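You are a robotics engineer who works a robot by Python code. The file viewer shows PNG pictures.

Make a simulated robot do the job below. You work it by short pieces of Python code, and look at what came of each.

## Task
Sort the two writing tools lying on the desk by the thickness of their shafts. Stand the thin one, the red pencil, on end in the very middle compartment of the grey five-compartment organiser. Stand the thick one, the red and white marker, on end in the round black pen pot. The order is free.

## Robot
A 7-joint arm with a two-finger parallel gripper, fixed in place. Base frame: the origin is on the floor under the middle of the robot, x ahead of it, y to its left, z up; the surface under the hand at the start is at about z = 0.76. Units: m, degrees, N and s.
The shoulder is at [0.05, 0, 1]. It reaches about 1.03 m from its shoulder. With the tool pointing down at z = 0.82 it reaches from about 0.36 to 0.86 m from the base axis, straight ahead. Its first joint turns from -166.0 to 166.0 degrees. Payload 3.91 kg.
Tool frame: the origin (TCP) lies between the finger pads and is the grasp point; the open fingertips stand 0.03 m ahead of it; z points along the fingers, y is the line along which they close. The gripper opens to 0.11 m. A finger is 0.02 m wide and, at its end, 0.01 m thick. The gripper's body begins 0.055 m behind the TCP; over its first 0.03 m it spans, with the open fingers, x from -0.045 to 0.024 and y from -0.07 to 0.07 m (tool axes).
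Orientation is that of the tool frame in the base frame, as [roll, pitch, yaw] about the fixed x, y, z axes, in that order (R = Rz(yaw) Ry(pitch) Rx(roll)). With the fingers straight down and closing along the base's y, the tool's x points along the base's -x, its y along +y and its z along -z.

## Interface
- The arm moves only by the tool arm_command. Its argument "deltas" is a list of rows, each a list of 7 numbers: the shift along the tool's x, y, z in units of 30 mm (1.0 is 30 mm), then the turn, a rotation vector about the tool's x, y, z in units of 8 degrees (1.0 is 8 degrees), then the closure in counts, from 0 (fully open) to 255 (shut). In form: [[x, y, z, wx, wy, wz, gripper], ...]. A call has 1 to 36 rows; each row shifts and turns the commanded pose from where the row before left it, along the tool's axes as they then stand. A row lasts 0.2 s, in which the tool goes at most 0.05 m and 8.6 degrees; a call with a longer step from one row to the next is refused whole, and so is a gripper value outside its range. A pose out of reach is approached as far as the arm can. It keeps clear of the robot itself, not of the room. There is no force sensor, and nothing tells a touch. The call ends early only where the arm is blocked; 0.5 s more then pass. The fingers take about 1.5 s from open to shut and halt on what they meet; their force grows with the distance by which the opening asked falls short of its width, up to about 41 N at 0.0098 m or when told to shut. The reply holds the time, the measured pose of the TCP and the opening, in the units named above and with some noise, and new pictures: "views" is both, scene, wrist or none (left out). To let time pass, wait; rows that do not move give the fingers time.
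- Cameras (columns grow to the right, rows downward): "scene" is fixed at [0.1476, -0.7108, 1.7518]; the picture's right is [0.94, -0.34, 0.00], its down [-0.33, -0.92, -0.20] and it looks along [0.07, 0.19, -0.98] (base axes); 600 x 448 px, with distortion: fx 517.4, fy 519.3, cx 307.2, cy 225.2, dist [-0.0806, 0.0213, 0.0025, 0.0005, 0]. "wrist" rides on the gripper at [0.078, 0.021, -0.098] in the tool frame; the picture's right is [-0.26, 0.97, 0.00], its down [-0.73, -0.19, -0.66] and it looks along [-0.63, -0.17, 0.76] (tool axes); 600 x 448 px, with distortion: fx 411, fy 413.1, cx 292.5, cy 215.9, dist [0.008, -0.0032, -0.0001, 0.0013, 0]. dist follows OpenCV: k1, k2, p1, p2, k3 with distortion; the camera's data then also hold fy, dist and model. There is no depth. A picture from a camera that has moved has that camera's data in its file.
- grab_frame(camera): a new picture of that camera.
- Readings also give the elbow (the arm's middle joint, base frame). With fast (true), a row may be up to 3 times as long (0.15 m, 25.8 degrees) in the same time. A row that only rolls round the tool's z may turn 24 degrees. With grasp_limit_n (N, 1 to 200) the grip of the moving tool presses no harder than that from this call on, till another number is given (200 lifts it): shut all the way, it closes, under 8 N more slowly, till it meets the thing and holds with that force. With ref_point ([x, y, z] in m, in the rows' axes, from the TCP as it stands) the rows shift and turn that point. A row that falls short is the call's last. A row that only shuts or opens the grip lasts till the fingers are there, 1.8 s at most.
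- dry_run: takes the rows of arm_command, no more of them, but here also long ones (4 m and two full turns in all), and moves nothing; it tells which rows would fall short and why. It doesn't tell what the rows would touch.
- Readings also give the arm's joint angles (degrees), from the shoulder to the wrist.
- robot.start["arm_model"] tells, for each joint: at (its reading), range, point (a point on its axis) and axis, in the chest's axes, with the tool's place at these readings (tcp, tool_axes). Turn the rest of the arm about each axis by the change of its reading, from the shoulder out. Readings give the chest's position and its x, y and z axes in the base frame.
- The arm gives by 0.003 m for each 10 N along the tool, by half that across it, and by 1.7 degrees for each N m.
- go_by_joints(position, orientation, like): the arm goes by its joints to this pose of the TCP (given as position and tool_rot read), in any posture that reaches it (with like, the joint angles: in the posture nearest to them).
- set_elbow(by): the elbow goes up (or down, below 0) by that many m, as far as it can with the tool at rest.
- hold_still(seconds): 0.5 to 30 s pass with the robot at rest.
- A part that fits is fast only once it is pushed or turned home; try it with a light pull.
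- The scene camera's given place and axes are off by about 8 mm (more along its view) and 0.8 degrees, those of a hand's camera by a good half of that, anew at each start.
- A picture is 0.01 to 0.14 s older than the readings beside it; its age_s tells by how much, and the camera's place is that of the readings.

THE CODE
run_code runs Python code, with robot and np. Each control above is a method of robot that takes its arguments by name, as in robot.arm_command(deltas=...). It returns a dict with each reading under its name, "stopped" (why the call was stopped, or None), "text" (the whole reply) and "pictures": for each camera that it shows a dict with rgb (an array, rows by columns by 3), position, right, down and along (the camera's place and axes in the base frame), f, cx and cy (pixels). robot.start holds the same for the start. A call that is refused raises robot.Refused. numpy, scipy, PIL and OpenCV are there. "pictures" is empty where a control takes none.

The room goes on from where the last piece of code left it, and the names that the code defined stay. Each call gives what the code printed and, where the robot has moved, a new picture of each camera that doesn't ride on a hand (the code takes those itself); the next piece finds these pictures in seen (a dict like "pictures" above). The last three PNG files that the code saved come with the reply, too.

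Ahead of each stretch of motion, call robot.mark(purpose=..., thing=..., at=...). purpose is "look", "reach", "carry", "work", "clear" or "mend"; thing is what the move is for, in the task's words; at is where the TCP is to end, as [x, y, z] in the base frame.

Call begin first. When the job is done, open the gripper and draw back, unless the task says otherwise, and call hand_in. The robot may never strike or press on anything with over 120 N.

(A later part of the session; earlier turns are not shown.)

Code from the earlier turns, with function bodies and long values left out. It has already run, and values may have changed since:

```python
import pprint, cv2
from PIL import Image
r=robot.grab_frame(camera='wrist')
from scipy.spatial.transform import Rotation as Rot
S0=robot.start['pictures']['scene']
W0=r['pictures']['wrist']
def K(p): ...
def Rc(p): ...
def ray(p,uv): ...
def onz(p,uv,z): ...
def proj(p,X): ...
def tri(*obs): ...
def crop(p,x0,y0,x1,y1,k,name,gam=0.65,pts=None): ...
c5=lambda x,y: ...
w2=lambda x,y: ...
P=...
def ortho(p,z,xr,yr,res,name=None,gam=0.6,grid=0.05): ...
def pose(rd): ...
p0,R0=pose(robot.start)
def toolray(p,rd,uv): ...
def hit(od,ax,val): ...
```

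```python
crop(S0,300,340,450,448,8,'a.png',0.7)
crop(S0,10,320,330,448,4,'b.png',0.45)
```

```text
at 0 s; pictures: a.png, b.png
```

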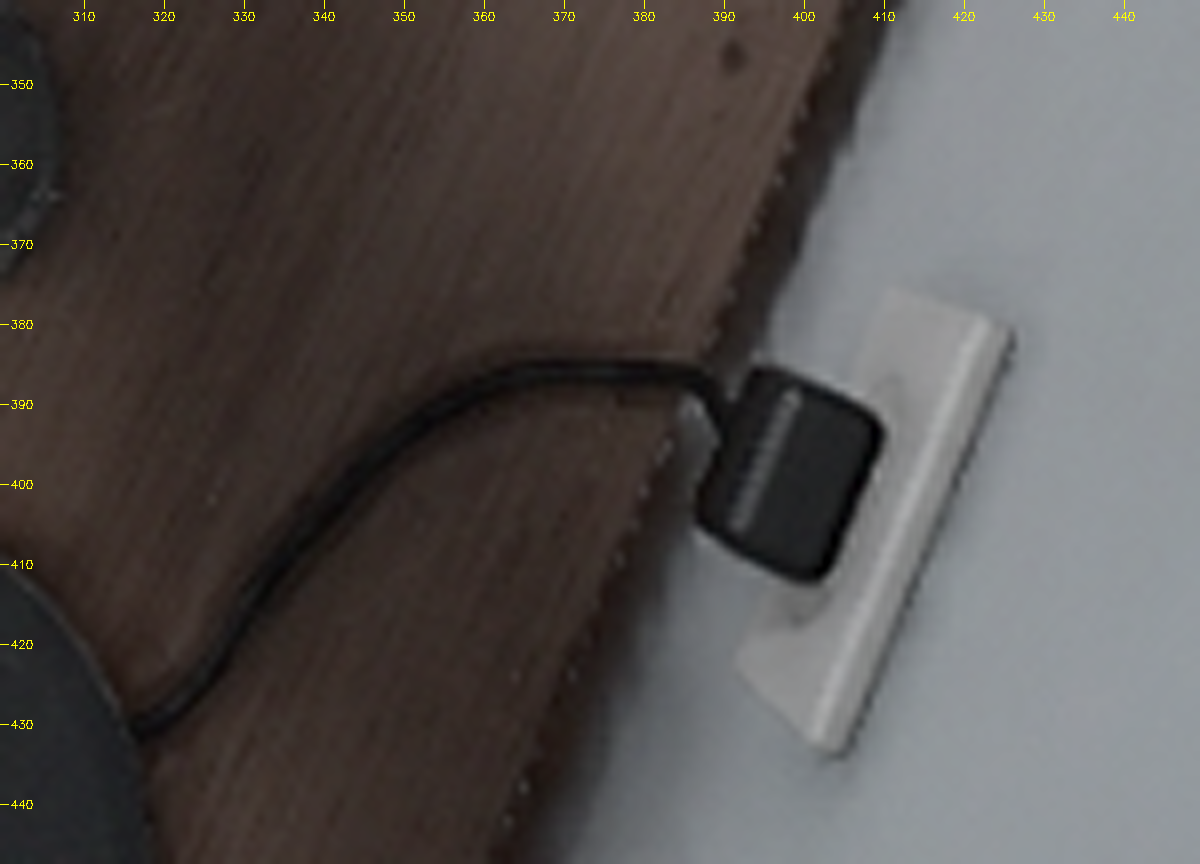

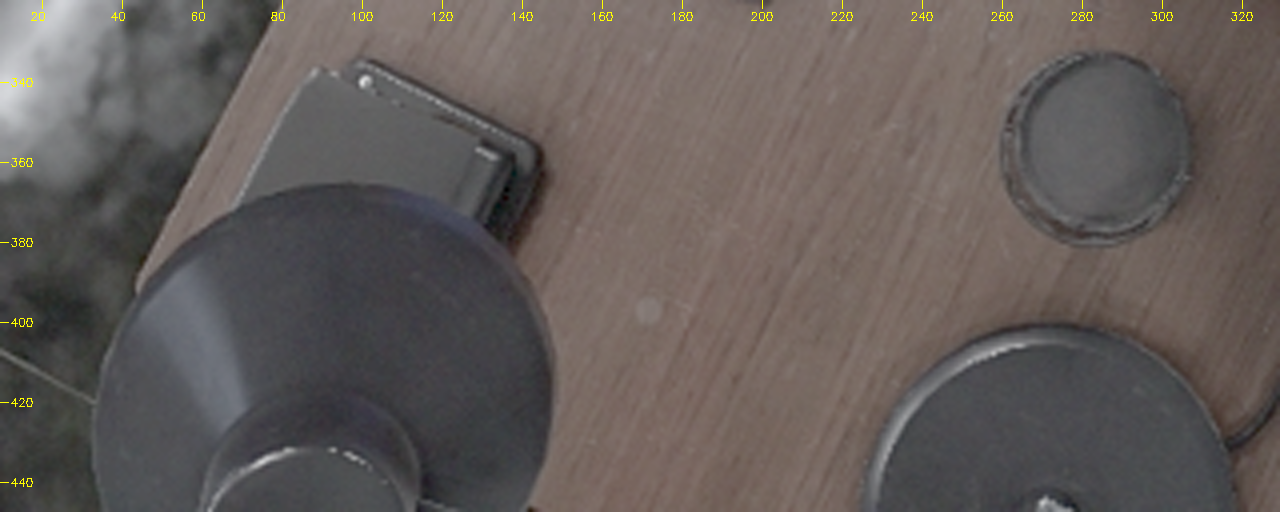

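```python
for nm,uv in [('bar R',(576,249)),('bar R2',(596,274)),('bar L',(7,344)),('barL2',(0,349)),('seam',(300,405)),('seam R',(595,365)),('seam L',(10,445))]:
    od=toolray(W0,robot.start,uv); print(nm,hit(od,0,0.024))
print()
for nm,uv,x in [('low+x',(155,188.5),.024),('low-x',(194,175),-.024),('a+x',(150,182.5),.024),('a-x',(191,168),-.024),('top+x',(141.5,172),.024),('top-x',(189,161),-.024),('box',(201.5,134),-.045),('box2',(190,98),-.045),('ftip -x',(200.5,204),-.009),('ftip+x',(186,211.5),.009)]:
    od=toolray(S0,robot.start,uv); print(nm,hit(od,0,x),hit(od,1,-0.052),hit(od,1,-0.07), hit(od,2,-0.055))
print(proj(S0,[p0+R0@np.array(v) for v in [(.009,-.064,.03),(-.009,-.064,.03),(.024,-.052,-.055),(-.024,-.052,-.055),(.078,.021,-.098)]]))
print('socket2', tri((S0,(411,375.5)),(W0,(57,256.5))), tri((S0,(423,379.5)),(W0,(28,309))), tri((S0,(398.5,389)),(W0,(14.5,272.5))))
```

```text
bar R [ 0.024   0.0505 -0.0543]
bar R2 [ 0.024   0.0507 -0.0593]
bar L [ 0.024  -0.0512 -0.0543]
barL2 [ 0.024  -0.0523 -0.0552]
seam [ 0.024   0.0072 -0.0729]
seam R [ 0.024   0.0441 -0.0722]
seam L [ 0.024  -0.0387 -0.0736]

low+x [ 0.024  -0.0735 -0.0875] [ 0.0355 -0.052  -0.0284] [ 0.0259 -0.07   -0.0779] [ 0.0303 -0.0617 -0.055 ]
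low-x [-0.024  -0.0943 -0.1444] [-0.011  -0.052  -0.0281] [-0.0165 -0.07   -0.0776] [-0.014  -0.0618 -0.055 ]
a+x [ 0.024  -0.0715 -0.1029] [ 0.0343 -0.052  -0.0514] [ 0.0248 -0.07   -0.0989] [ 0.0336 -0.0534 -0.055 ]
a-x [-0.024  -0.0892 -0.1501] [-0.0129 -0.052  -0.0521] [-0.0183 -0.07   -0.0995] [-0.0132 -0.0531 -0.055 ]
top+x [ 0.024  -0.0679 -0.1268] [ 0.0323 -0.052  -0.0877] [ 0.0229 -0.07   -0.132 ] [ 0.0392 -0.0387 -0.055 ]
top-x [-0.024  -0.0816 -0.1482] [-0.0155 -0.052  -0.0734] [-0.0207 -0.07   -0.1189] [-0.0135 -0.0447 -0.055 ]
box [-0.045  -0.0781 -0.1873] [-0.0408 -0.052  -0.1281] [-0.0437 -0.07   -0.1689] [-0.0355 -0.0197 -0.055 ]
box2 [-0.045  -0.0419 -0.1835] [-0.0464 -0.052  -0.2027] [-0.0488 -0.07   -0.2369] [-0.0359  0.0258 -0.055 ]
ftip -x [-0.009  -0.0895 -0.0371] [ 0.0056 -0.052   0.0875] [-0.0014 -0.07    0.0278] [-0.0111 -0.0949 -0.055 ]
ftip+x [ 0.009  -0.0914 -0.0347] [ 0.0289 -0.052   0.0983] [ 0.0198 -0.07    0.0376] [ 0.006  -0.0975 -0.055 ]
[[191.4744 202.7682]
 [205.261  197.9498]
 [158.0978 178.421 ]
 [200.1436 163.8191]
 [ 77.7696 120.0238]]
socket2 (array([ 0.2863, -0.8316,  0.8925]), [0.0067, 0.0067]) (array([ 0.2883, -0.8313,  0.9729]), [0.0068, 0.0068]) (array([ 0.2527, -0.8358,  0.9473]), [0.0065, 0.0065])
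at 0 s; pictures: none, as the robot has not moved
```

```python
from scipy.optimize import least_squares
import copy
# nominal wrist mount in tool frame (from the picture data and the reading)
Cn_p=R0.T@(W0['position']-p0); Cn_R=R0.T@Rc(W0)
print(Cn_p,Cn_R.T)
ortho(S0,0.76,(0.05,0.50),(-0.80,-0.30),0.0005,'a.png',grid=0.05)
ortho(W0,0.76,(0.065,0.515),(-0.80,-0.30),0.0005,'b.png',grid=0.05)
print(robot.dry_run(deltas=[[0,0,1,0,0,0,0]]))
```

```text
[ 0.0783  0.0207 -0.0984] [[-0.2577  0.9662  0.0014]
 [-0.7301 -0.1938 -0.6553]
 [-0.6329 -0.17    0.7553]]
{'stopped': None, 'text': 'every row is in reach', 'every row is in reach': '', 'pictures': {}}
at 0 s; pictures: scene, a.png, b.png
```

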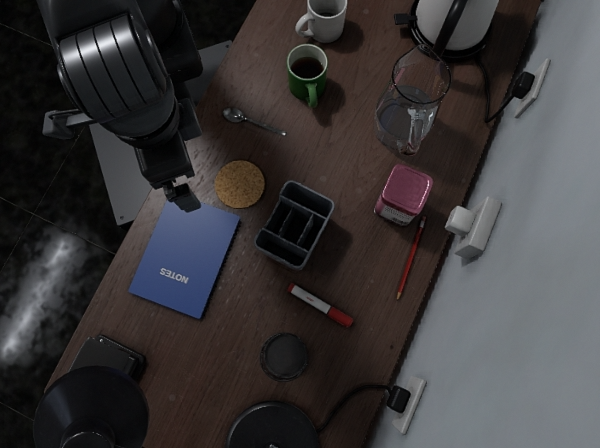

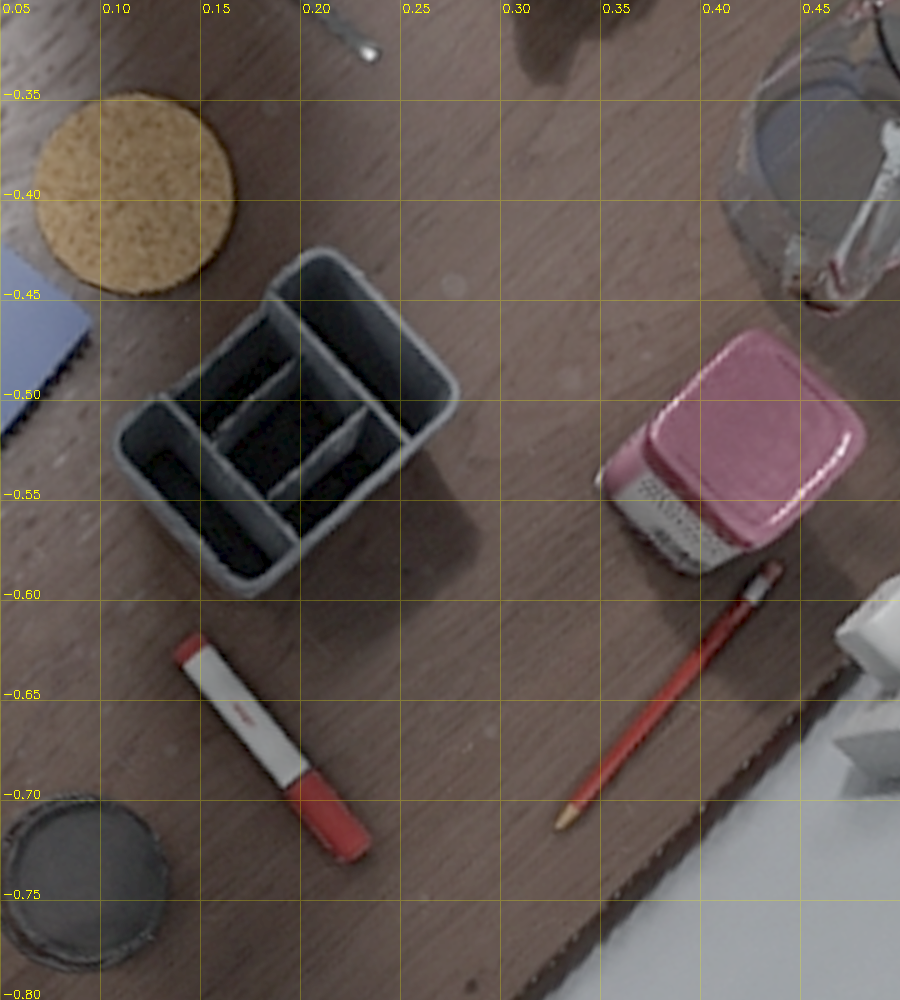

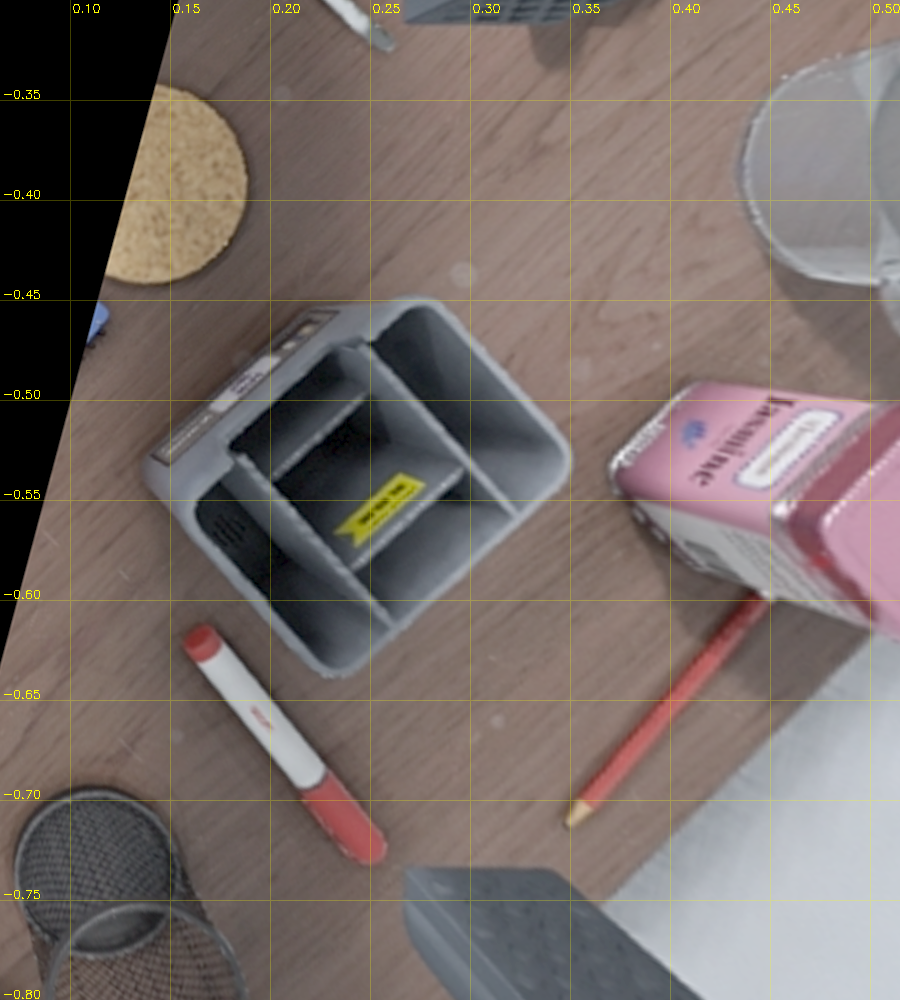

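```python
VIEWS={'S':(S0,None),'W0':(W0,(p0,R0))}
def adj(p,pr,x):
    q=dict(p)
    if pr is None:
        Rn=Rot.from_rotvec(x[3:6]).as_matrix()@Rc(p); q['position']=p['position']+x[0:3]
    else:
        RR=pr[1]; Rn=RR@Rot.from_rotvec(x[9:12]).as_matrix()@RR.T@Rc(p); q['position']=p['position']+RR@x[6:9]
    q['right'],q['down'],q['along']=Rn.T; return q
so=lambda X,Y: tuple(proj(S0,[X,Y,0.76])[0]); wo=lambda X,Y: tuple(proj(W0,[X,Y,0.76])[0])
# name: (height above the desk or None, {view:(uv)}, sigma px)
PTS={'A':(0,{'S':so(.276,-.442),'W0':wo(.297,-.4365)},.6),
'B':(0,{'S':so(.2945,-.666),'W0':wo(.3135,-.6605)},.6),
'C':(0,{'S':so(.135,-.6745),'W0':wo(.152,-.671)},.7),
'D':(0,{'S':so(.185,-.354),'W0':wo(.206,-.347)},.7),
'E':(0,{'S':so(.3365,-.4875),'W0':wo(.3555,-.484)},1),
'mlogo':(0.017,{'S':c5(450,746),'W0':(166.3,111)},.7),
'oSE':(None,{'S':(308,251.7),'W0':(217.5,146.7)},.8),
'oNE':(None,{'S':(326.5,218.5),'W0':(268,173)},.8),
'mSE':(None,{'S':(296.8,244.5),'W0':(231,127)},1.2),
'mNE':(None,{'S':(312.5,213),'W0':(279,153.5)},1.2),
'mSW':(None,{'S':(278.5,235.5),'W0':(252.5,91)},1.5),
'mNW':(None,{'S':(292,207),'W0':(295.5,117)},1.5),
'sock2a':(None,{'S':(411,375.5),'W0':(57,256.5)},1.2),
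'sock2b':(None,{'S':(423,379.5),'W0':(28,309)},1.2),
}
# points fixed on the tool: (view, tool pose, function of (w,t) -> tool point, uv, sigma)
TP=[('W0',(p0,R0),lambda w,t:(w,.055,.03),(438.7,96.5),1.2),('W0',(p0,R0),lambda w,t:(-w,.055,.03),(439.7,143),2.5),
('W0',(p0,R0),lambda w,t:(w,-.055,.03),(141.5,167.5),1.2),('W0',(p0,R0),lambda w,t:(-w,-.055,.03),(164.3,205),1.2),
('S',(p0,R0),lambda w,t:(w,-.055-t,.03),(186,211.7),1.2),('S',(p0,R0),lambda w,t:(-w,-.055-t,.03),(201,205.5),1.2)]
def BA(verbose=True):
    names=list(PTS)
    X0=[tri(*[(VIEWS[v][0],uv) for v,uv in PTS[n][1].items()])[0] for n in names]
    x0=np.r_[np.zeros(12),0.76,0.009,0.009,np.ravel(X0)]
    def res(x,det=False):
        V={k:adj(p,pr,x) for k,(p,pr) in VIEWS.items()}
        o=[x[0:3]/np.array([.006,.006,.009]),x[3:6]/np.radians(.6),x[6:9]/.0035,x[9:12]/np.radians(.35),[(x[12]-.76)/.008,(x[13]-.009)/.001,(x[14]-.009)/.001]]
        D={}
        for i,n in enumerate(names):
            h,ob,sg=PTS[n]; X=x[15+3*i:18+3*i]
            if h is not None: o.append([(X[2]-x[12]-h)/(.0002 if h==0 else .001)])
            for v,uv in ob.items():
                e=proj(V[v],X)[0]-uv; o.append(e/sg); D[n,v]=e
        for j,(v,(pp,RR),f,uv,sg) in enumerate(TP):
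            e=proj(V[v],pp+RR@np.array(f(x[13],x[14])))[0]-uv; o.append(e/sg); D['tp%d'%j,v]=e
        return D if det else np.concatenate(o)
    sol=least_squares(res,x0,x_scale=0.005,loss='soft_l1',f_scale=2)
    x=sol.x; cov=np.linalg.inv(sol.jac.T@sol.jac); sd=np.sqrt(np.diag(cov))
    print('scene',x[:3],np.degrees(x[3:6]),'wrist',x[6:9],np.degrees(x[9:12]),'desk z %.4f +- %.4f'%(x[12],sd[12]),'w,t',x[13:15],'cost',sol.cost)
    D=res(x,True); Q={n:x[15+3*i:18+3*i] for i,n in enumerate(names)}
    if verbose:
        for i,n in enumerate(names): print(n,Q[n],sd[15+3*i:18+3*i],{v:np.round(D[n,v],1).tolist() for v in PTS[n][1]})
        print({k:np.round(e,1).tolist() for k,e in D.items() if k[0].startswith('tp')})
    return x,Q
xb,Q=BA()
Sa=adj(S0,None,xb); Wa=adj(W0,(p0,R0),xb); zt=xb[12]
for k,(a,b) in P.items(): print(k,*tri((Sa,a),(Wa,b)))
e1=onz(Sa,(470,183),zt); e2=onz(Sa,(383,394),zt); av=(e1-e2)/np.linalg.norm(e1-e2); nv=np.array([av[1],-av[0],0]); print(av,nv,e1@nv,Q['sock2a']@nv,Q['sock2b']@nv)
```

```text
scene [-0.0003  0.0033  0.0018] [ 0.3432 -0.7996 -0.3809] wrist [ 0.0014  0.0029 -0.002 ] [-0.0127  0.2245  0.0226] desk z 0.7631 +- 0.0057 w,t [0.0094 0.0089] cost 5.668408853482016
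A [ 0.292  -0.4335  0.7631] [0.0037 0.0022 0.0057] {'S': [0.3, 0.1], 'W0': [0.1, -0.2]}
B [ 0.3086 -0.6571  0.7631] [0.0039 0.0031 0.0057] {'S': [-0.1, -0.4], 'W0': [-0.3, 0.1]}
C [ 0.1481 -0.6667  0.7631] [0.0025 0.003  0.0057] {'S': [-0.1, 0.8], 'W0': [0.5, -0.0]}
D [ 0.2016 -0.3445  0.7631] [0.0029 0.0025 0.0057] {'S': [0.3, -0.1], 'W0': [-0.1, -0.2]}
E [ 0.351  -0.4803  0.7631] [0.0045 0.0026 0.0057] {'S': [-0.2, 0.8], 'W0': [0.5, 0.3]}
mlogo [ 0.1848 -0.6483  0.7798] [0.0028 0.0029 0.0057] {'S': [-0.2, -0.4], 'W0': [-0.3, 0.2]}
oSE [ 0.208  -0.576   0.8588] [0.0027 0.0021 0.0047] {'S': [0.2, -0.4], 'W0': [-0.3, -0.1]}
oNE [ 0.2589 -0.5317  0.8564] [0.0032 0.002  0.0049] {'S': [-0.0, 0.0], 'W0': [0.0, 0.0]}
mSE [ 0.1942 -0.5558  0.8477] [0.003  0.0022 0.0058] {'S': [0.1, -0.2], 'W0': [-0.1, -0.1]}
mNE [ 0.2396 -0.5125  0.8508] [0.0034 0.0021 0.0059] {'S': [-0.0, 0.0], 'W0': [0.0, 0.0]}
mSW [ 0.17   -0.5243  0.8236] [0.0032 0.0023 0.0074] {'S': [0.2, -0.5], 'W0': [-0.3, -0.2]}
mNW [ 0.2101 -0.4847  0.8301] [0.0036 0.0022 0.0074] {'S': [-0.0, 0.1], 'W0': [0.1, 0.0]}
sock2a [ 0.2922 -0.829   0.8896] [0.004  0.0047 0.0053] {'S': [-0.2, 0.2], 'W0': [0.2, 0.1]}
sock2b [ 0.2938 -0.8286  0.9711] [0.0037 0.0044 0.0041] {'S': [0.2, -0.3], 'W0': [-0.2, -0.1]}
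{('tp0', 'W0'): [0.0, 0.0], ('tp1', 'W0'): [0.7, 1.3], ('tp2', 'W0'): [0.1, -0.0], ('tp3', 'W0'): [-0.1, -0.2], ('tp4', 'S'): [-0.1, -0.3], ('tp5', 'S'): [-0.7, 0.8]}
pencil tip [ 0.3407 -0.7076  0.7671] [0.0006, 0.0006]
marker tail [ 0.1568 -0.6134  0.7641] [0.0002, 0.0002]
marker cap [ 0.243  -0.7167  0.7714] [0.0006, 0.0006]
marker joint [ 0.2132 -0.6814  0.7722] [0.0002, 0.0002]
coaster [ 0.1353 -0.3901  0.7698] [0.0006, 0.0006]
spoon end [ 0.2546 -0.3208  0.7652] [0.0009, 0.0009]
org div SE [ 0.2081 -0.5762  0.8567] [0.0007, 0.0007]
org div NE [ 0.2592 -0.5309  0.8545] [0.0004, 0.0004]
org div SW [ 0.1449 -0.5064  0.8406] [0.0001, 0.0001]
org div NW [ 0.195  -0.4609  0.8427] [0.0014, 0.0014]
pot top [ 0.1063 -0.7301  0.8519] [0.0006, 0.0006]
pot bot [ 0.1075 -0.7283  0.769 ] [0.0012, 0.0012]
tin top [ 0.411  -0.5327  0.8703] [0.0006, 0.0006]
[0.7082 0.706  0.    ] [ 0.706  -0.7082  0.    ] 0.7866129880053991 0.7933523492026265 0.7942408178904437
at 0 s; pictures: none, as the robot has not moved
```

```python
from scipy.spatial.transform import Slerp
from scipy.interpolate import CubicSpline, PchipInterpolator
AM=robot.start['arm_model']; CH=np.array([0,0,1.0])
def fk(q,allp=False):
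    Rr=np.eye(3); t=np.zeros(3); pts=[];axs=[]
    for i in range(7):
        a=np.array(AM['axis'][i]);a=a/np.linalg.norm(a); c=np.array(AM['point'][i])
        pts.append(Rr@c+t+CH); axs.append(Rr@a)
        Ri=Rot.from_rotvec(a*np.radians(q[i]-AM['at'][i])).as_matrix()
        t=Rr@(c-Ri@c)+t; Rr=Rr@Ri
    p=Rr@np.array(AM['tcp'])+t+CH; Rt=Rr@np.array(AM['tool_axes']).T
    return (p,Rt,np.array(pts),np.array(axs)) if allp else (p,Rt)
def ik(q,p,R):
    q=np.array(q,float)
    for _ in range(40):
        pp,RR,pts,axs=fk(q,True); e=np.r_[p-pp,Rot.from_matrix(R@RR.T).as_rotvec()*.3]
        if np.linalg.norm(e)<1e-5: break
        J=np.r_[np.cross(axs,pp-pts).T,axs.T*.3]
        q+=np.degrees(J.T@np.linalg.solve(J@J.T+1e-5*np.eye(6),e))
    return q
Z=np.array([0,0,1.])
hd=lambda d: np.array([np.cos(np.radians(d)),np.sin(np.radians(d)),0])
def Rtool(head,tilt,roll=0):
    # tool x lies toward 'head' (deg); tool z leans toward head by tilt (negative: away); roll about the heading
    m=hd(head); c,s_=np.cos(np.radians(tilt)),np.sin(np.radians(tilt))
    z=-c*Z+s_*m; x=c*m+s_*Z
    return Rot.from_rotvec(m*np.radians(roll)).as_matrix()@np.array([x,np.cross(z,x),z]).T
def to_rows(p,R,poses):
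    rows=[]
    for pn,Rn,g in poses:
        d=R.T@(pn-p)/.03; w=np.degrees(Rot.from_matrix(R.T@Rn).as_rotvec())/8
        rows.append([*map(float,d),*map(float,w),float(g)]); p,R=pn,Rn
    return rows
cnt=lambda gap: 255*(1-gap/0.11)
def ease(n,a=.25):
    t=np.linspace(0,1,400); v=np.minimum(1,np.minimum(t,1-t)/a+.08); s_=np.r_[0,np.cumsum((v[1:]+v[:-1])/2)]; s_/=s_[-1]
    return np.interp(np.arange(1,n+1)/n,t,s_)
def bez(cp,s_):
    cp=[np.array(c,float) for c in cp]
    while len(cp)>1: cp=[(1-s_)*a+s_*b for a,b in zip(cp[:-1],cp[1:])]
    return cp[0]
def report(rows):
    a=np.array(rows); print('rows',len(a),'max step mm %.1f'%(np.linalg.norm(a[:,:3],axis=1).max()*30),'max turn %.1f'%(np.linalg.norm(a[:,3:6],axis=1).max()*8))
def sim(q,poses,every=3):
    for i,(p,R,g) in enumerate(poses):
        q=ik(q,p,R); pts=fk(q,True)[2]
        if i%every==0 or i==len(poses)-1: print(i,np.round(q),'tcp',np.round(p,3),'wrist',np.round(pts[5],3),'elbow',np.round(pts[3],3))
    return q
mh=129.8; mG=np.array([0.243,-0.7167,zt+.010])+.023*hd(mh)
Rg=Rtool(mh,15); pg=mG-Rg[:,2]*.024
q0=np.array(AM['at'])
seq=[]
sl=Slerp([0,1],Rot.from_matrix([R0,Rg]))
for s_ in ease(12): seq.append((p0+(pg-p0)*s_,sl(s_).as_matrix(),150))
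qg=sim(q0,seq)
for hp in (135,120,100,85):
    print('heading',hp)
    Rp=Rtool(hp,-75); Gp=np.array([.1065,-.7295,.98])
    sq=[]
    for s_ in ease(18):
        R=Rtool(mh+(hp-mh)*s_,15-90*s_); G=bez([mG,mG+Z*.2,Gp],s_); sq.append((G-R[:,2]*.024,R,255))
    sim(qg,sq)
    print(robot.dry_run(deltas=to_rows(p0,R0,seq+sq+[(sq[-1][0]-Z*.1,sq[-1][1],255)]))['text'])
```

```text
0 [ 87.   3.   0. 101.  -0.  76. -85.] tcp [ 0.078 -0.46   1.153] wrist [ 0.079 -0.461  1.358] elbow [ 0.054 -0.064  1.417]
3 [ 82.  17.   1.  97.  -4.  69. -65.] tcp [ 0.119 -0.526  1.057] wrist [ 0.133 -0.535  1.261] elbow [ 0.072 -0.159  1.39 ]
6 [ 76.  36.  -1.  85.  -5.  66. -44.] tcp [ 0.17  -0.605  0.941] wrist [ 0.195 -0.627  1.143] elbow [ 0.116 -0.272  1.316]
9 [ 72.  58.  -4.  61.  -3.  73. -28.] tcp [ 0.218 -0.682  0.828] wrist [ 0.251 -0.718  1.027] elbow [ 0.162 -0.361  1.188]
11 [ 72.  66.  -5.  51.  -2.  77. -24.] tcp [ 0.232 -0.704  0.796] wrist [ 0.266 -0.745  0.994] elbow [ 0.172 -0.38   1.136]
heading 135
0 [ 72.  65.  -5.  52.  -1.  76. -24.] tcp [ 0.232 -0.703  0.802] wrist [ 0.263 -0.741  1.001] elbow [ 0.17  -0.378  1.145]
3 [ 74.  53.  -2.  66.   1.  62. -27.] tcp [ 0.226 -0.7    0.852] wrist [ 0.23  -0.705  1.057] elbow [ 0.145 -0.347  1.22 ]
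6 [ 83.  41.   5.  82.   9.  43. -37.] tcp [ 0.208 -0.698  0.915] wrist [ 0.167 -0.652  1.11 ] elbow [ 0.091 -0.302  1.292]
9 [101.  35.  21.  93.  23.  27. -57.] tcp [ 0.179 -0.699  0.958] wrist [ 0.096 -0.609  1.123] elbow [ 0.013 -0.27   1.322]
12 [129.  44.  52.  99.  37.  13. -86.] tcp [ 0.14  -0.703  0.981] wrist [ 0.023 -0.582  1.098] elbow [-0.12  -0.258  1.288]
15 [ 145.   64.   73.  101.   35.    7. -103.] tcp [ 0.101 -0.711  0.987] wrist [-0.036 -0.573  1.053] elbow [-0.241 -0.25   1.176]
17 [ 147.   69.   76.  101.   33.    7. -106.] tcp [ 0.09  -0.713  0.986] wrist [-0.05  -0.573  1.039] elbow [-0.261 -0.247  1.142]
every row is in reach
heading 120
0 [ 72.  65.  -5.  52.  -1.  76. -24.] tcp [ 0.232 -0.703  0.802] wrist [ 0.263 -0.741  1.001] elbow [ 0.17  -0.378  1.145]
3 [ 74.  53.  -3.  66.   2.  62. -25.] tcp [ 0.226 -0.7    0.852] wrist [ 0.23  -0.705  1.057] elbow [ 0.146 -0.347  1.22 ]
6 [ 81.  40.   3.  83.   9.  42. -31.] tcp [ 0.208 -0.697  0.915] wrist [ 0.172 -0.648  1.11 ] elbow [ 0.099 -0.298  1.295]
9 [ 96.  33.  17.  95.  21.  22. -47.] tcp [ 0.181 -0.697  0.958] wrist [ 0.112 -0.597  1.123] elbow [ 0.033 -0.262  1.331]
12 [128.  41.  53. 104.  31.   0. -71.] tcp [ 0.143 -0.701  0.981] wrist [ 0.054 -0.558  1.098] elbow [-0.109 -0.251  1.3  ]
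15 [145.  63.  75. 108.  17. -14. -79.] tcp [ 0.105 -0.707  0.987] wrist [ 0.007 -0.54   1.053] elbow [-0.239 -0.249  1.181]
17 [147.  69.  79. 109.  13. -16. -81.] tcp [ 0.095 -0.709  0.986] wrist [-0.004 -0.538  1.039] elbow [-0.26  -0.247  1.145]
every row is in reach
heading 100
0 [ 72.  65.  -5.  52.  -1.  76. -23.] tcp [ 0.232 -0.703  0.802] wrist [ 0.263 -0.741  1.001] elbow [ 0.17  -0.378  1.145]
3 [ 74.  53.  -3.  66.   2.  62. -22.] tcp [ 0.226 -0.7    0.852] wrist [ 0.23  -0.705  1.057] elbow [ 0.147 -0.347  1.22 ]
6 [ 78.  40.  -0.  83.   8.  41. -23.] tcp [ 0.209 -0.697  0.915] wrist [ 0.179 -0.643  1.11 ] elbow [ 0.11  -0.294  1.297]
9 [ 87.  31.   7.  97.  17.  17. -30.] tcp [ 0.183 -0.696  0.958] wrist [ 0.136 -0.584  1.123] elbow [ 0.068 -0.251  1.339]
12 [112.  32.  34. 108.  21. -10. -39.] tcp [ 0.148 -0.699  0.981] wrist [ 0.1   -0.537  1.098] elbow [-0.021 -0.24   1.34 ]
15 [125.  39.  48. 113.   8. -33. -35.] tcp [ 0.112 -0.705  0.987] wrist [ 0.074 -0.514  1.053] elbow [-0.089 -0.251  1.309]
17 [126.  41.  49. 114.   4. -38. -33.] tcp [ 0.102 -0.707  0.986] wrist [ 0.068 -0.512  1.039] elbow [-0.101 -0.256  1.3  ]
every row is in reach
heading 85
0 [ 72.  65.  -5.  52.  -1.  76. -23.] tcp [ 0.232 -0.703  0.802] wrist [ 0.263 -0.741  1.001] elbow [ 0.17  -0.378  1.145]
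3 [ 74.  53.  -4.  66.   3.  62. -20.] tcp [ 0.226 -0.7    0.852] wrist [ 0.229 -0.705  1.057] elbow [ 0.148 -0.347  1.219]
6 [ 76.  40.  -3.  84.   8.  40. -17.] tcp [ 0.21  -0.696  0.915] wrist [ 0.185 -0.641  1.11 ] elbow [ 0.119 -0.291  1.298]
9 [ 78.  31.  -2.  98.  13.  16. -15.] tcp [ 0.185 -0.695  0.958] wrist [ 0.155 -0.577  1.123] elbow [ 0.101 -0.244  1.341]
12 [ 79.  27.  -2. 108.  16. -11. -12.] tcp [ 0.152 -0.698  0.981] wrist [ 0.138 -0.53   1.098] elbow [ 0.093 -0.224  1.355]
15 [ 78.  30.  -4. 113.  19. -34. -10.] tcp [ 0.118 -0.704  0.987] wrist [ 0.128 -0.511  1.053] elbow [ 0.097 -0.237  1.346]
17 [ 78.  31.  -4. 113.  19. -40.  -9.] tcp [ 0.109 -0.706  0.986] wrist [ 0.126 -0.509  1.039] elbow [ 0.099 -0.244  1.341]
every row is in reach
at 0 s; pictures: scene
```

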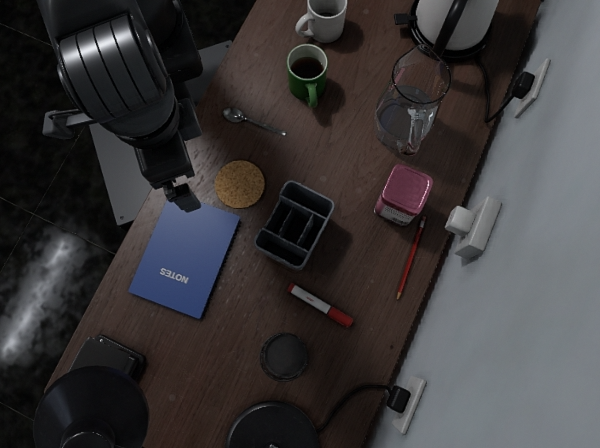

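```python
cmd=[p0.copy(),R0.copy(),0]
LOG=[]
def go(poses,views='both',**kw):
    rows=to_rows(cmd[0],cmd[1],poses); report(rows)
    rd=robot.arm_command(deltas=rows,views=views,**kw)
    cmd[:]=[poses[-1][0].copy(),poses[-1][1].copy(),poses[-1][2]]
    pp,RR=pose(rd); LOG.append(rd)
    print(rd['text']); print('stopped',rd['stopped'],'err mm',(pp-cmd[0])*1000,'deg',np.degrees(Rot.from_matrix(RR@cmd[1].T).as_rotvec()))
    return rd
def save(p,name,k=2,gam=.8,pts=None): crop(p,0,0,600,448,k,name,gam,pts)
ph=pg+Z*.085-nv*.015
seq=[]; N=13
for s_ in ease(N):
    seq.append((bez([p0,ph+Z*.12-nv*.04,ph],s_),sl(min(1,s_*1.05)).as_matrix(),cnt(.11-(.11-.046)*min(1,s_*1.4))))
robot.mark(purpose='reach',thing='red and white marker',at=pg.tolist())
r1=go(seq)
W1=robot.grab_frame(camera='wrist')['pictures']['wrist']; S1=robot.grab_frame(camera='scene')['pictures']['scene']
save(W1,'a.png'); crop(S1,250,150,500,420,4,'b.png')
```

```text
rows 13 max step mm 49.1 max turn 5.4
clock: 3.0
position: [0.2209, -0.6941, 0.8823]
tool_rot: [-180.0, -14.7, 129.9]
finger_gap: 0.0459
joint angles: [71.2, 57.7, -7.3, 54.1, -0.1, 81.7, -25.7]
elbow: [0.1658, -0.3565, 1.1919]
joints allow a turn about the tool's z of: [220.0, -160.0]
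chest position: [-0.0003, 0.0, 0.9993]
chest axes: [[1.0, 0.0, 0.0], [0.0, 1.0, 0.0001], [0.0, -0.0001, 1.0]]
stopped None err mm [-0.7633 -0.9211  1.015 ] deg [-0.2303 -0.1922  0.1   ]
at 3 s; pictures: scene, a.png, b.png
```

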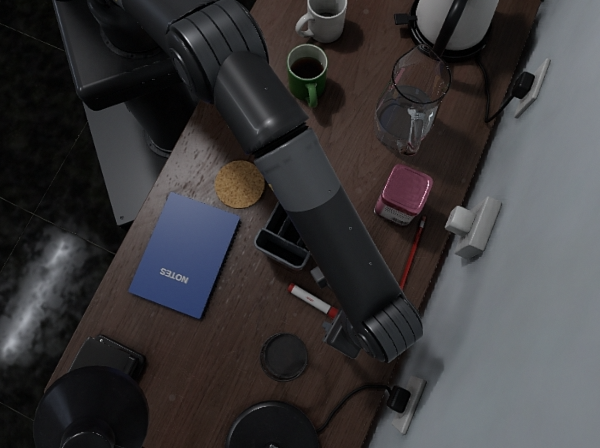

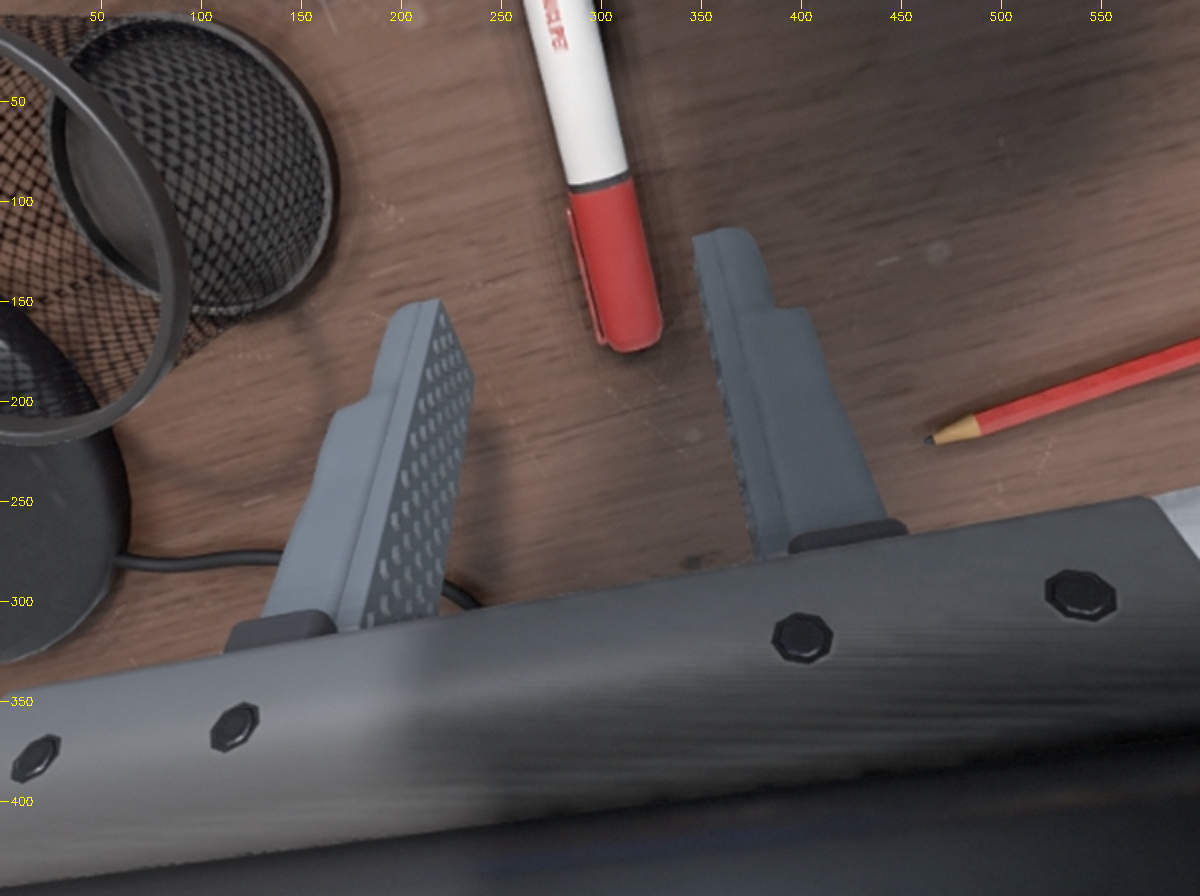

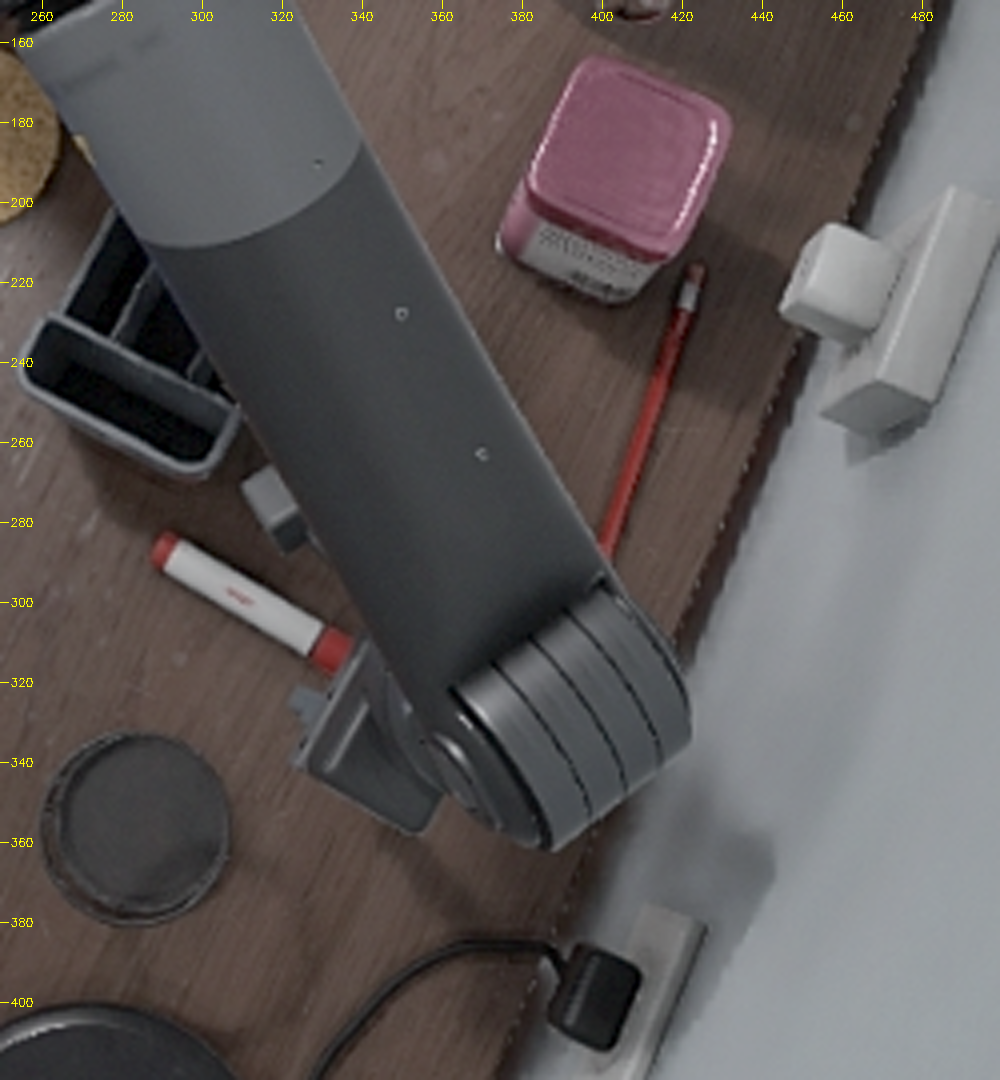

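```python
pr1=pose(r1); VIEWS['W1']=(W1,pr1)
W1a=adj(W1,pr1,xb)
for n in Q: print(n,proj(W1a,Q[n])[0])
crop(W1,170,0,370,200,6,'a.png')
crop(W1,410,90,600,280,6,'b.png')
crop(W0,110,130,290,260,6,'c.png')
```

```text
A [ 836.596  -484.9282]
B [473.3039 127.0125]
C [201.5271   7.0645]
D [231.0453 394.0401]
E [ 841.4364 -226.2426]
mlogo [276.902    4.6136]
oSE [ 459.1352 -264.6886]
oNE [ 778.2609 -383.0428]
mSE [ 447.1549 -381.161 ]
mNE [ 757.4557 -534.9905]
mSW [ 411.8803 -531.3044]
mNW [ 664.1836 -676.3837]
sock2a [303.4109 514.0619]
sock2b [297.8572 826.8705]
at 3 s; pictures: a.png, b.png, c.png
```

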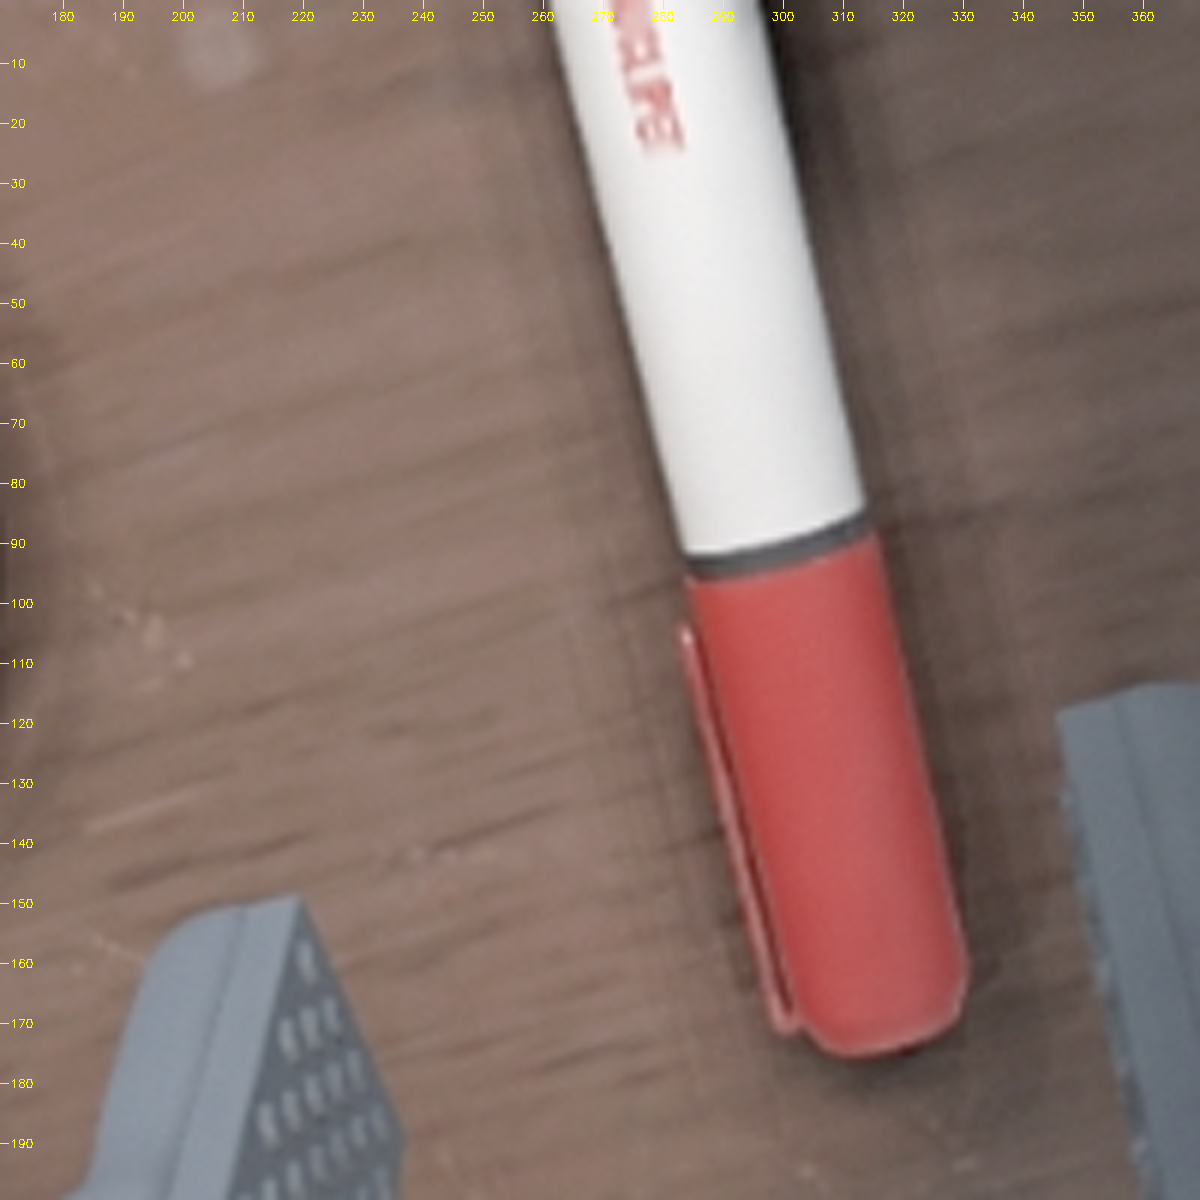

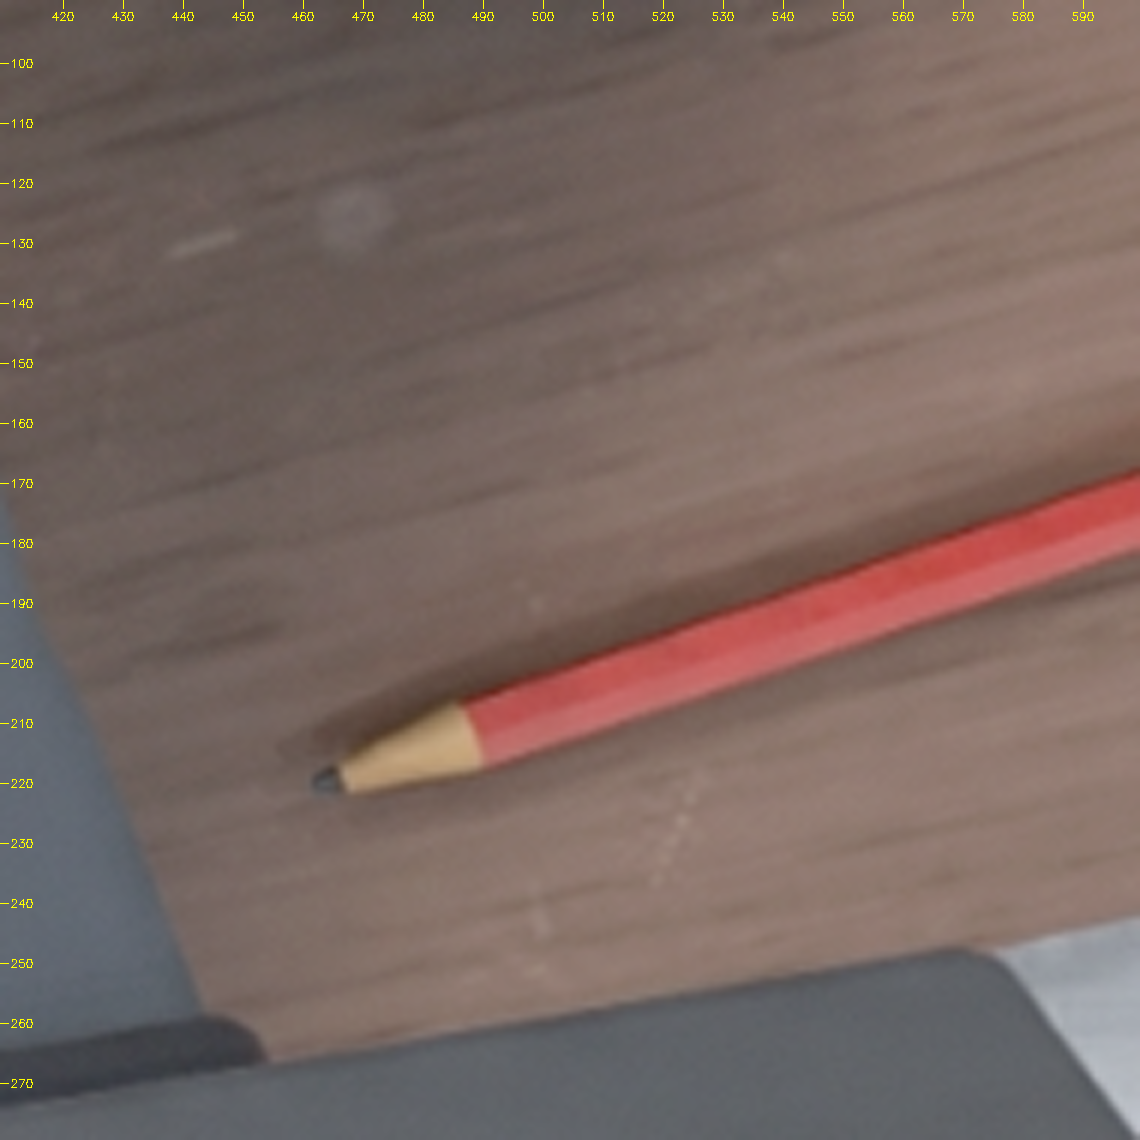

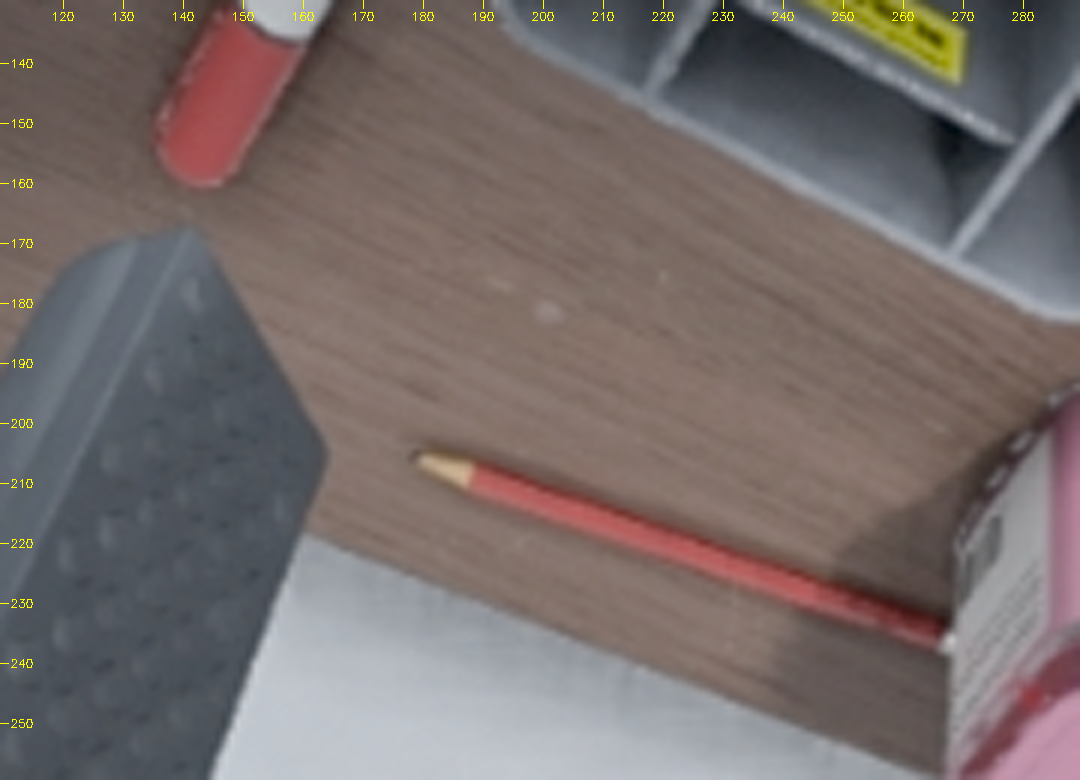

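```python
PTS['B'][1].update({'W1':(468.5,125.7),'W0':(201,181.3)})
PTS['C'][1].update({'W1':(205.8,8.3),'W0':(144.3,82)})
PTS['F']=(0,{'W1':(443,130.2),'W0':(192.7,176.5)},.8)
PTS['pwood']=(0.0045,{'W1':(488,211.6),'W0':(188,208.2),'S':(398.9,292.2)},.7)
PTS['knot']=(0,{'W1':(345.5,281.5),'S':(391.2,346.2)},1.)
g1=.0459/2
TP+= [('W1',pr1,lambda w,t:(w,g1,.03),(345.7,118.5),1.2),('W1',pr1,lambda w,t:(w,-g1,.03),(219.3,148.7),1.2),('W1',pr1,lambda w,t:(-w,-g1,.03),(237.3,189),1.2)]
xb,Q=BA(); zt=xb[12]
def cams():
    return {k:adj(p,pr,xb) for k,(p,pr) in VIEWS.items()}
C=cams()
for nm,uv in [('barrel top L',(261.5,0)),('barrel top R',(296.3,0)),('joint L',(283.3,91)),('joint R',(313.7,84)),('cap L',(284.3,97)),('cap R',(316,89)),('capend L',(303,166)),('capend R',(330.7,160)),('end',(317.5,171)),('clip',(298,168))]:
    print(nm,onz(C['W1'],uv,zt+.0095))
print('tail',onz(C['S'],c5(348,686),zt+.0095),onz(C['W0'],(183.5,81),zt+.009))
print('pencil',onz(C['W1'],(461.5,220.3),zt+.0036),onz(C['W1'],(599,173.8),zt+.0036),onz(C['S'],(423.7,215.5),zt+.0036),onz(C['W0'],(267,236.3),zt+.0036))
# pot rim: circle fit to outer rim points in two wrist views
rimW0=[(30,56.8),(10,63),(2.5,85),(12,110),(35,127),(57,132),(78,126),(86.8,108),(80,82),(60,63.5)]
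rimW1=[(10,17),(40,36),(70,75),(88,115),(95,145),(86,182),(60,210),(20,222)]
def fitc(x):
    o=[]
    for v,L in (('W0',rimW0),('W1',rimW1)):
        for uv in L: o.append(np.linalg.norm(onz(C[v],uv,x[2])[:2]-x[:2])-x[3])
    return np.array(o)
sp=least_squares(fitc,[.106,-.73,.85,.042]); print('pot',sp.x,np.round(sp.fun*1000,1))
```

```text
scene [-0.0003  0.0035  0.0008] [ 0.3177 -0.7599 -0.4913] wrist [ 0.0007  0.0027 -0.0023] [-0.1633  0.5894 -0.0001] desk z 0.7555 +- 0.0020 w,t [0.0094 0.009 ] cost 9.68332669413833
A [ 0.293  -0.4322  0.7555] [0.0017 0.0011 0.002 ] {'S': [0.3, 0.1], 'W0': [0.1, -0.2]}
B [ 0.3089 -0.6573  0.7555] [0.001  0.0006 0.002 ] {'S': [-0.2, -0.3], 'W0': [-0.0, -0.1], 'W1': [0.0, 0.1]}
C [ 0.1484 -0.6661  0.7555] [0.0005 0.0004 0.0019] {'S': [0.3, 0.4], 'W0': [0.1, 0.3], 'W1': [-0.1, -0.2]}
D [ 0.2019 -0.3421  0.7555] [0.0017 0.0013 0.002 ] {'S': [0.2, -0.3], 'W0': [-0.1, -0.2]}
E [ 0.3523 -0.4795  0.7555] [0.0021 0.0016 0.002 ] {'S': [-0.1, 0.7], 'W0': [0.5, 0.2]}
mlogo [ 0.1846 -0.6491  0.7725] [0.001  0.001  0.0022] {'S': [0.1, -0.0], 'W0': [0.0, -0.1]}
oSE [ 0.2077 -0.576   0.8545] [0.0015 0.0011 0.0031] {'S': [0.2, -0.3], 'W0': [-0.2, -0.1]}
oNE [ 0.2591 -0.5314  0.8516] [0.0018 0.001  0.0031] {'S': [-0.0, 0.0], 'W0': [0.0, 0.0]}
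mSE [ 0.1939 -0.5556  0.8432] [0.002  0.0014 0.0045] {'S': [0.1, -0.1], 'W0': [-0.1, -0.0]}
mNE [ 0.2397 -0.5121  0.846 ] [0.0024 0.0014 0.0045] {'S': [-0.0, 0.0], 'W0': [0.0, 0.0]}
mSW [ 0.1696 -0.5239  0.8186] [0.0024 0.0017 0.0063] {'S': [0.2, -0.3], 'W0': [-0.2, -0.1]}
mNW [ 0.2101 -0.4841  0.8247] [0.0028 0.0016 0.0062] {'S': [-0.1, 0.1], 'W0': [0.1, 0.0]}
sock2a [ 0.292  -0.8299  0.8852] [0.0021 0.0025 0.0036] {'S': [-0.1, 0.2], 'W0': [0.1, 0.1]}
sock2b [ 0.2938 -0.8293  0.9673] [0.0021 0.0024 0.0028] {'S': [0.3, -0.4], 'W0': [-0.3, -0.2]}
F [ 0.2975 -0.6658  0.7555] [0.001  0.0007 0.002 ] {'W1': [0.0, 0.0], 'W0': [-0.0, -0.2]}
pwood [ 0.3494 -0.6958  0.7598] [0.0014 0.0009 0.0022] {'W1': [0.0, 0.1], 'W0': [0.0, 0.1], 'S': [-0.4, -0.1]}
knot [ 0.2985 -0.7855  0.7555] [0.001  0.0014 0.002 ] {'W1': [0.1, -0.0], 'S': [-0.2, 0.4]}
{('tp0', 'W0'): [-0.7, 0.8], ('tp1', 'W0'): [0.2, 1.9], ('tp2', 'W0'): [-0.6, 0.9], ('tp3', 'W0'): [-1.0, 0.7], ('tp4', 'S'): [-0.2, -0.4], ('tp5', 'S'): [-0.8, 0.7], ('tp6', 'W1'): [-0.2, -0.9], ('tp7', 'W1'): [1.6, -0.9], ('tp8', 'W1'): [1.2, -0.9]}
barrel top L [ 0.1753 -0.6494  0.765 ]
barrel top R [ 0.1913 -0.6419  0.765 ]
joint L [ 0.204  -0.6849  0.765 ]
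joint R [ 0.2174 -0.6742  0.765 ]
cap L [ 0.2058 -0.6875  0.765 ]
cap R [ 0.2198 -0.676   0.765 ]
capend L [ 0.2328 -0.719   0.765 ]
capend R [ 0.2458 -0.7083  0.765 ]
end [ 0.2419 -0.7179  0.765 ]
clip [ 0.2307 -0.7214  0.765 ]
tail [ 0.1561 -0.614   0.765 ] [ 0.1567 -0.614   0.7645]
pencil [ 0.3391 -0.7083  0.7591] [ 0.3908 -0.6475  0.7591] [ 0.4541 -0.5738  0.7591] [ 0.4399 -0.5933  0.7591]
pot [ 0.1064 -0.7292  0.8516  0.0425] [-1.5 -1.2 -0.8  2.4  1.3 -0.8 -1.7 -1.4  1.6  1.7 -0.4  0.8  0.1 -0.   0.8 -0.1 -0.6 -0.3]
at 3 s; pictures: none, as the robot has not moved
```

```python
def grab(cam,n=6):
    L=[robot.grab_frame(camera=cam)['pictures'][cam] for _ in range(n)]
    q=dict(L[0]); q['rgb']=np.mean([l['rgb'] for l in L],0).round().astype(np.uint8)
    for k in ('position','right','down','along'): q[k]=np.mean([l[k] for l in L],0)
    q['sd']=np.std([l['position'] for l in L],0)
    return q
Wt=grab('wrist'); print(Wt['sd'],Wt['position'],W1['position'],r1['pictures']['wrist']['position'],Wt['along'],W1['along'],r1['pictures']['wrist']['along'])
pp,RR=pose(r1); pw=r1['pictures']['wrist']; print(RR.T@(pw['position']-pp),(RR.T@Rc(pw)).T)
print(cmd[1].T@(Wt['position']-cmd[0]),(cmd[1].T@Rc(Wt)).T)
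print(fk(r1['joint angles']))
```

```text
[0. 0. 0.] [ 0.2038 -0.6431  0.9964] [ 0.2038 -0.6431  0.9964] [ 0.2038 -0.6431  0.9964] [ 0.1403 -0.4317 -0.891 ] [ 0.1403 -0.4317 -0.891 ] [ 0.1403 -0.4317 -0.891 ]
[ 0.0774  0.0196 -0.0977] [[-0.2588  0.9659 -0.0007]
 [-0.7291 -0.1958 -0.6558]
 [-0.6335 -0.1693  0.755 ]]
[ 0.078   0.0183 -0.0983] [[-0.2572  0.9664 -0.0016]
 [-0.726  -0.1943 -0.6597]
 [-0.6378 -0.1685  0.7516]]
(array([ 0.2211, -0.6943,  0.8835]), array([[-0.6206,  0.7673, -0.1617],
       [ 0.7421,  0.6413,  0.1948],
       [ 0.2531,  0.0009, -0.9674]]))
at 3 s; pictures: none, as the robot has not moved
```

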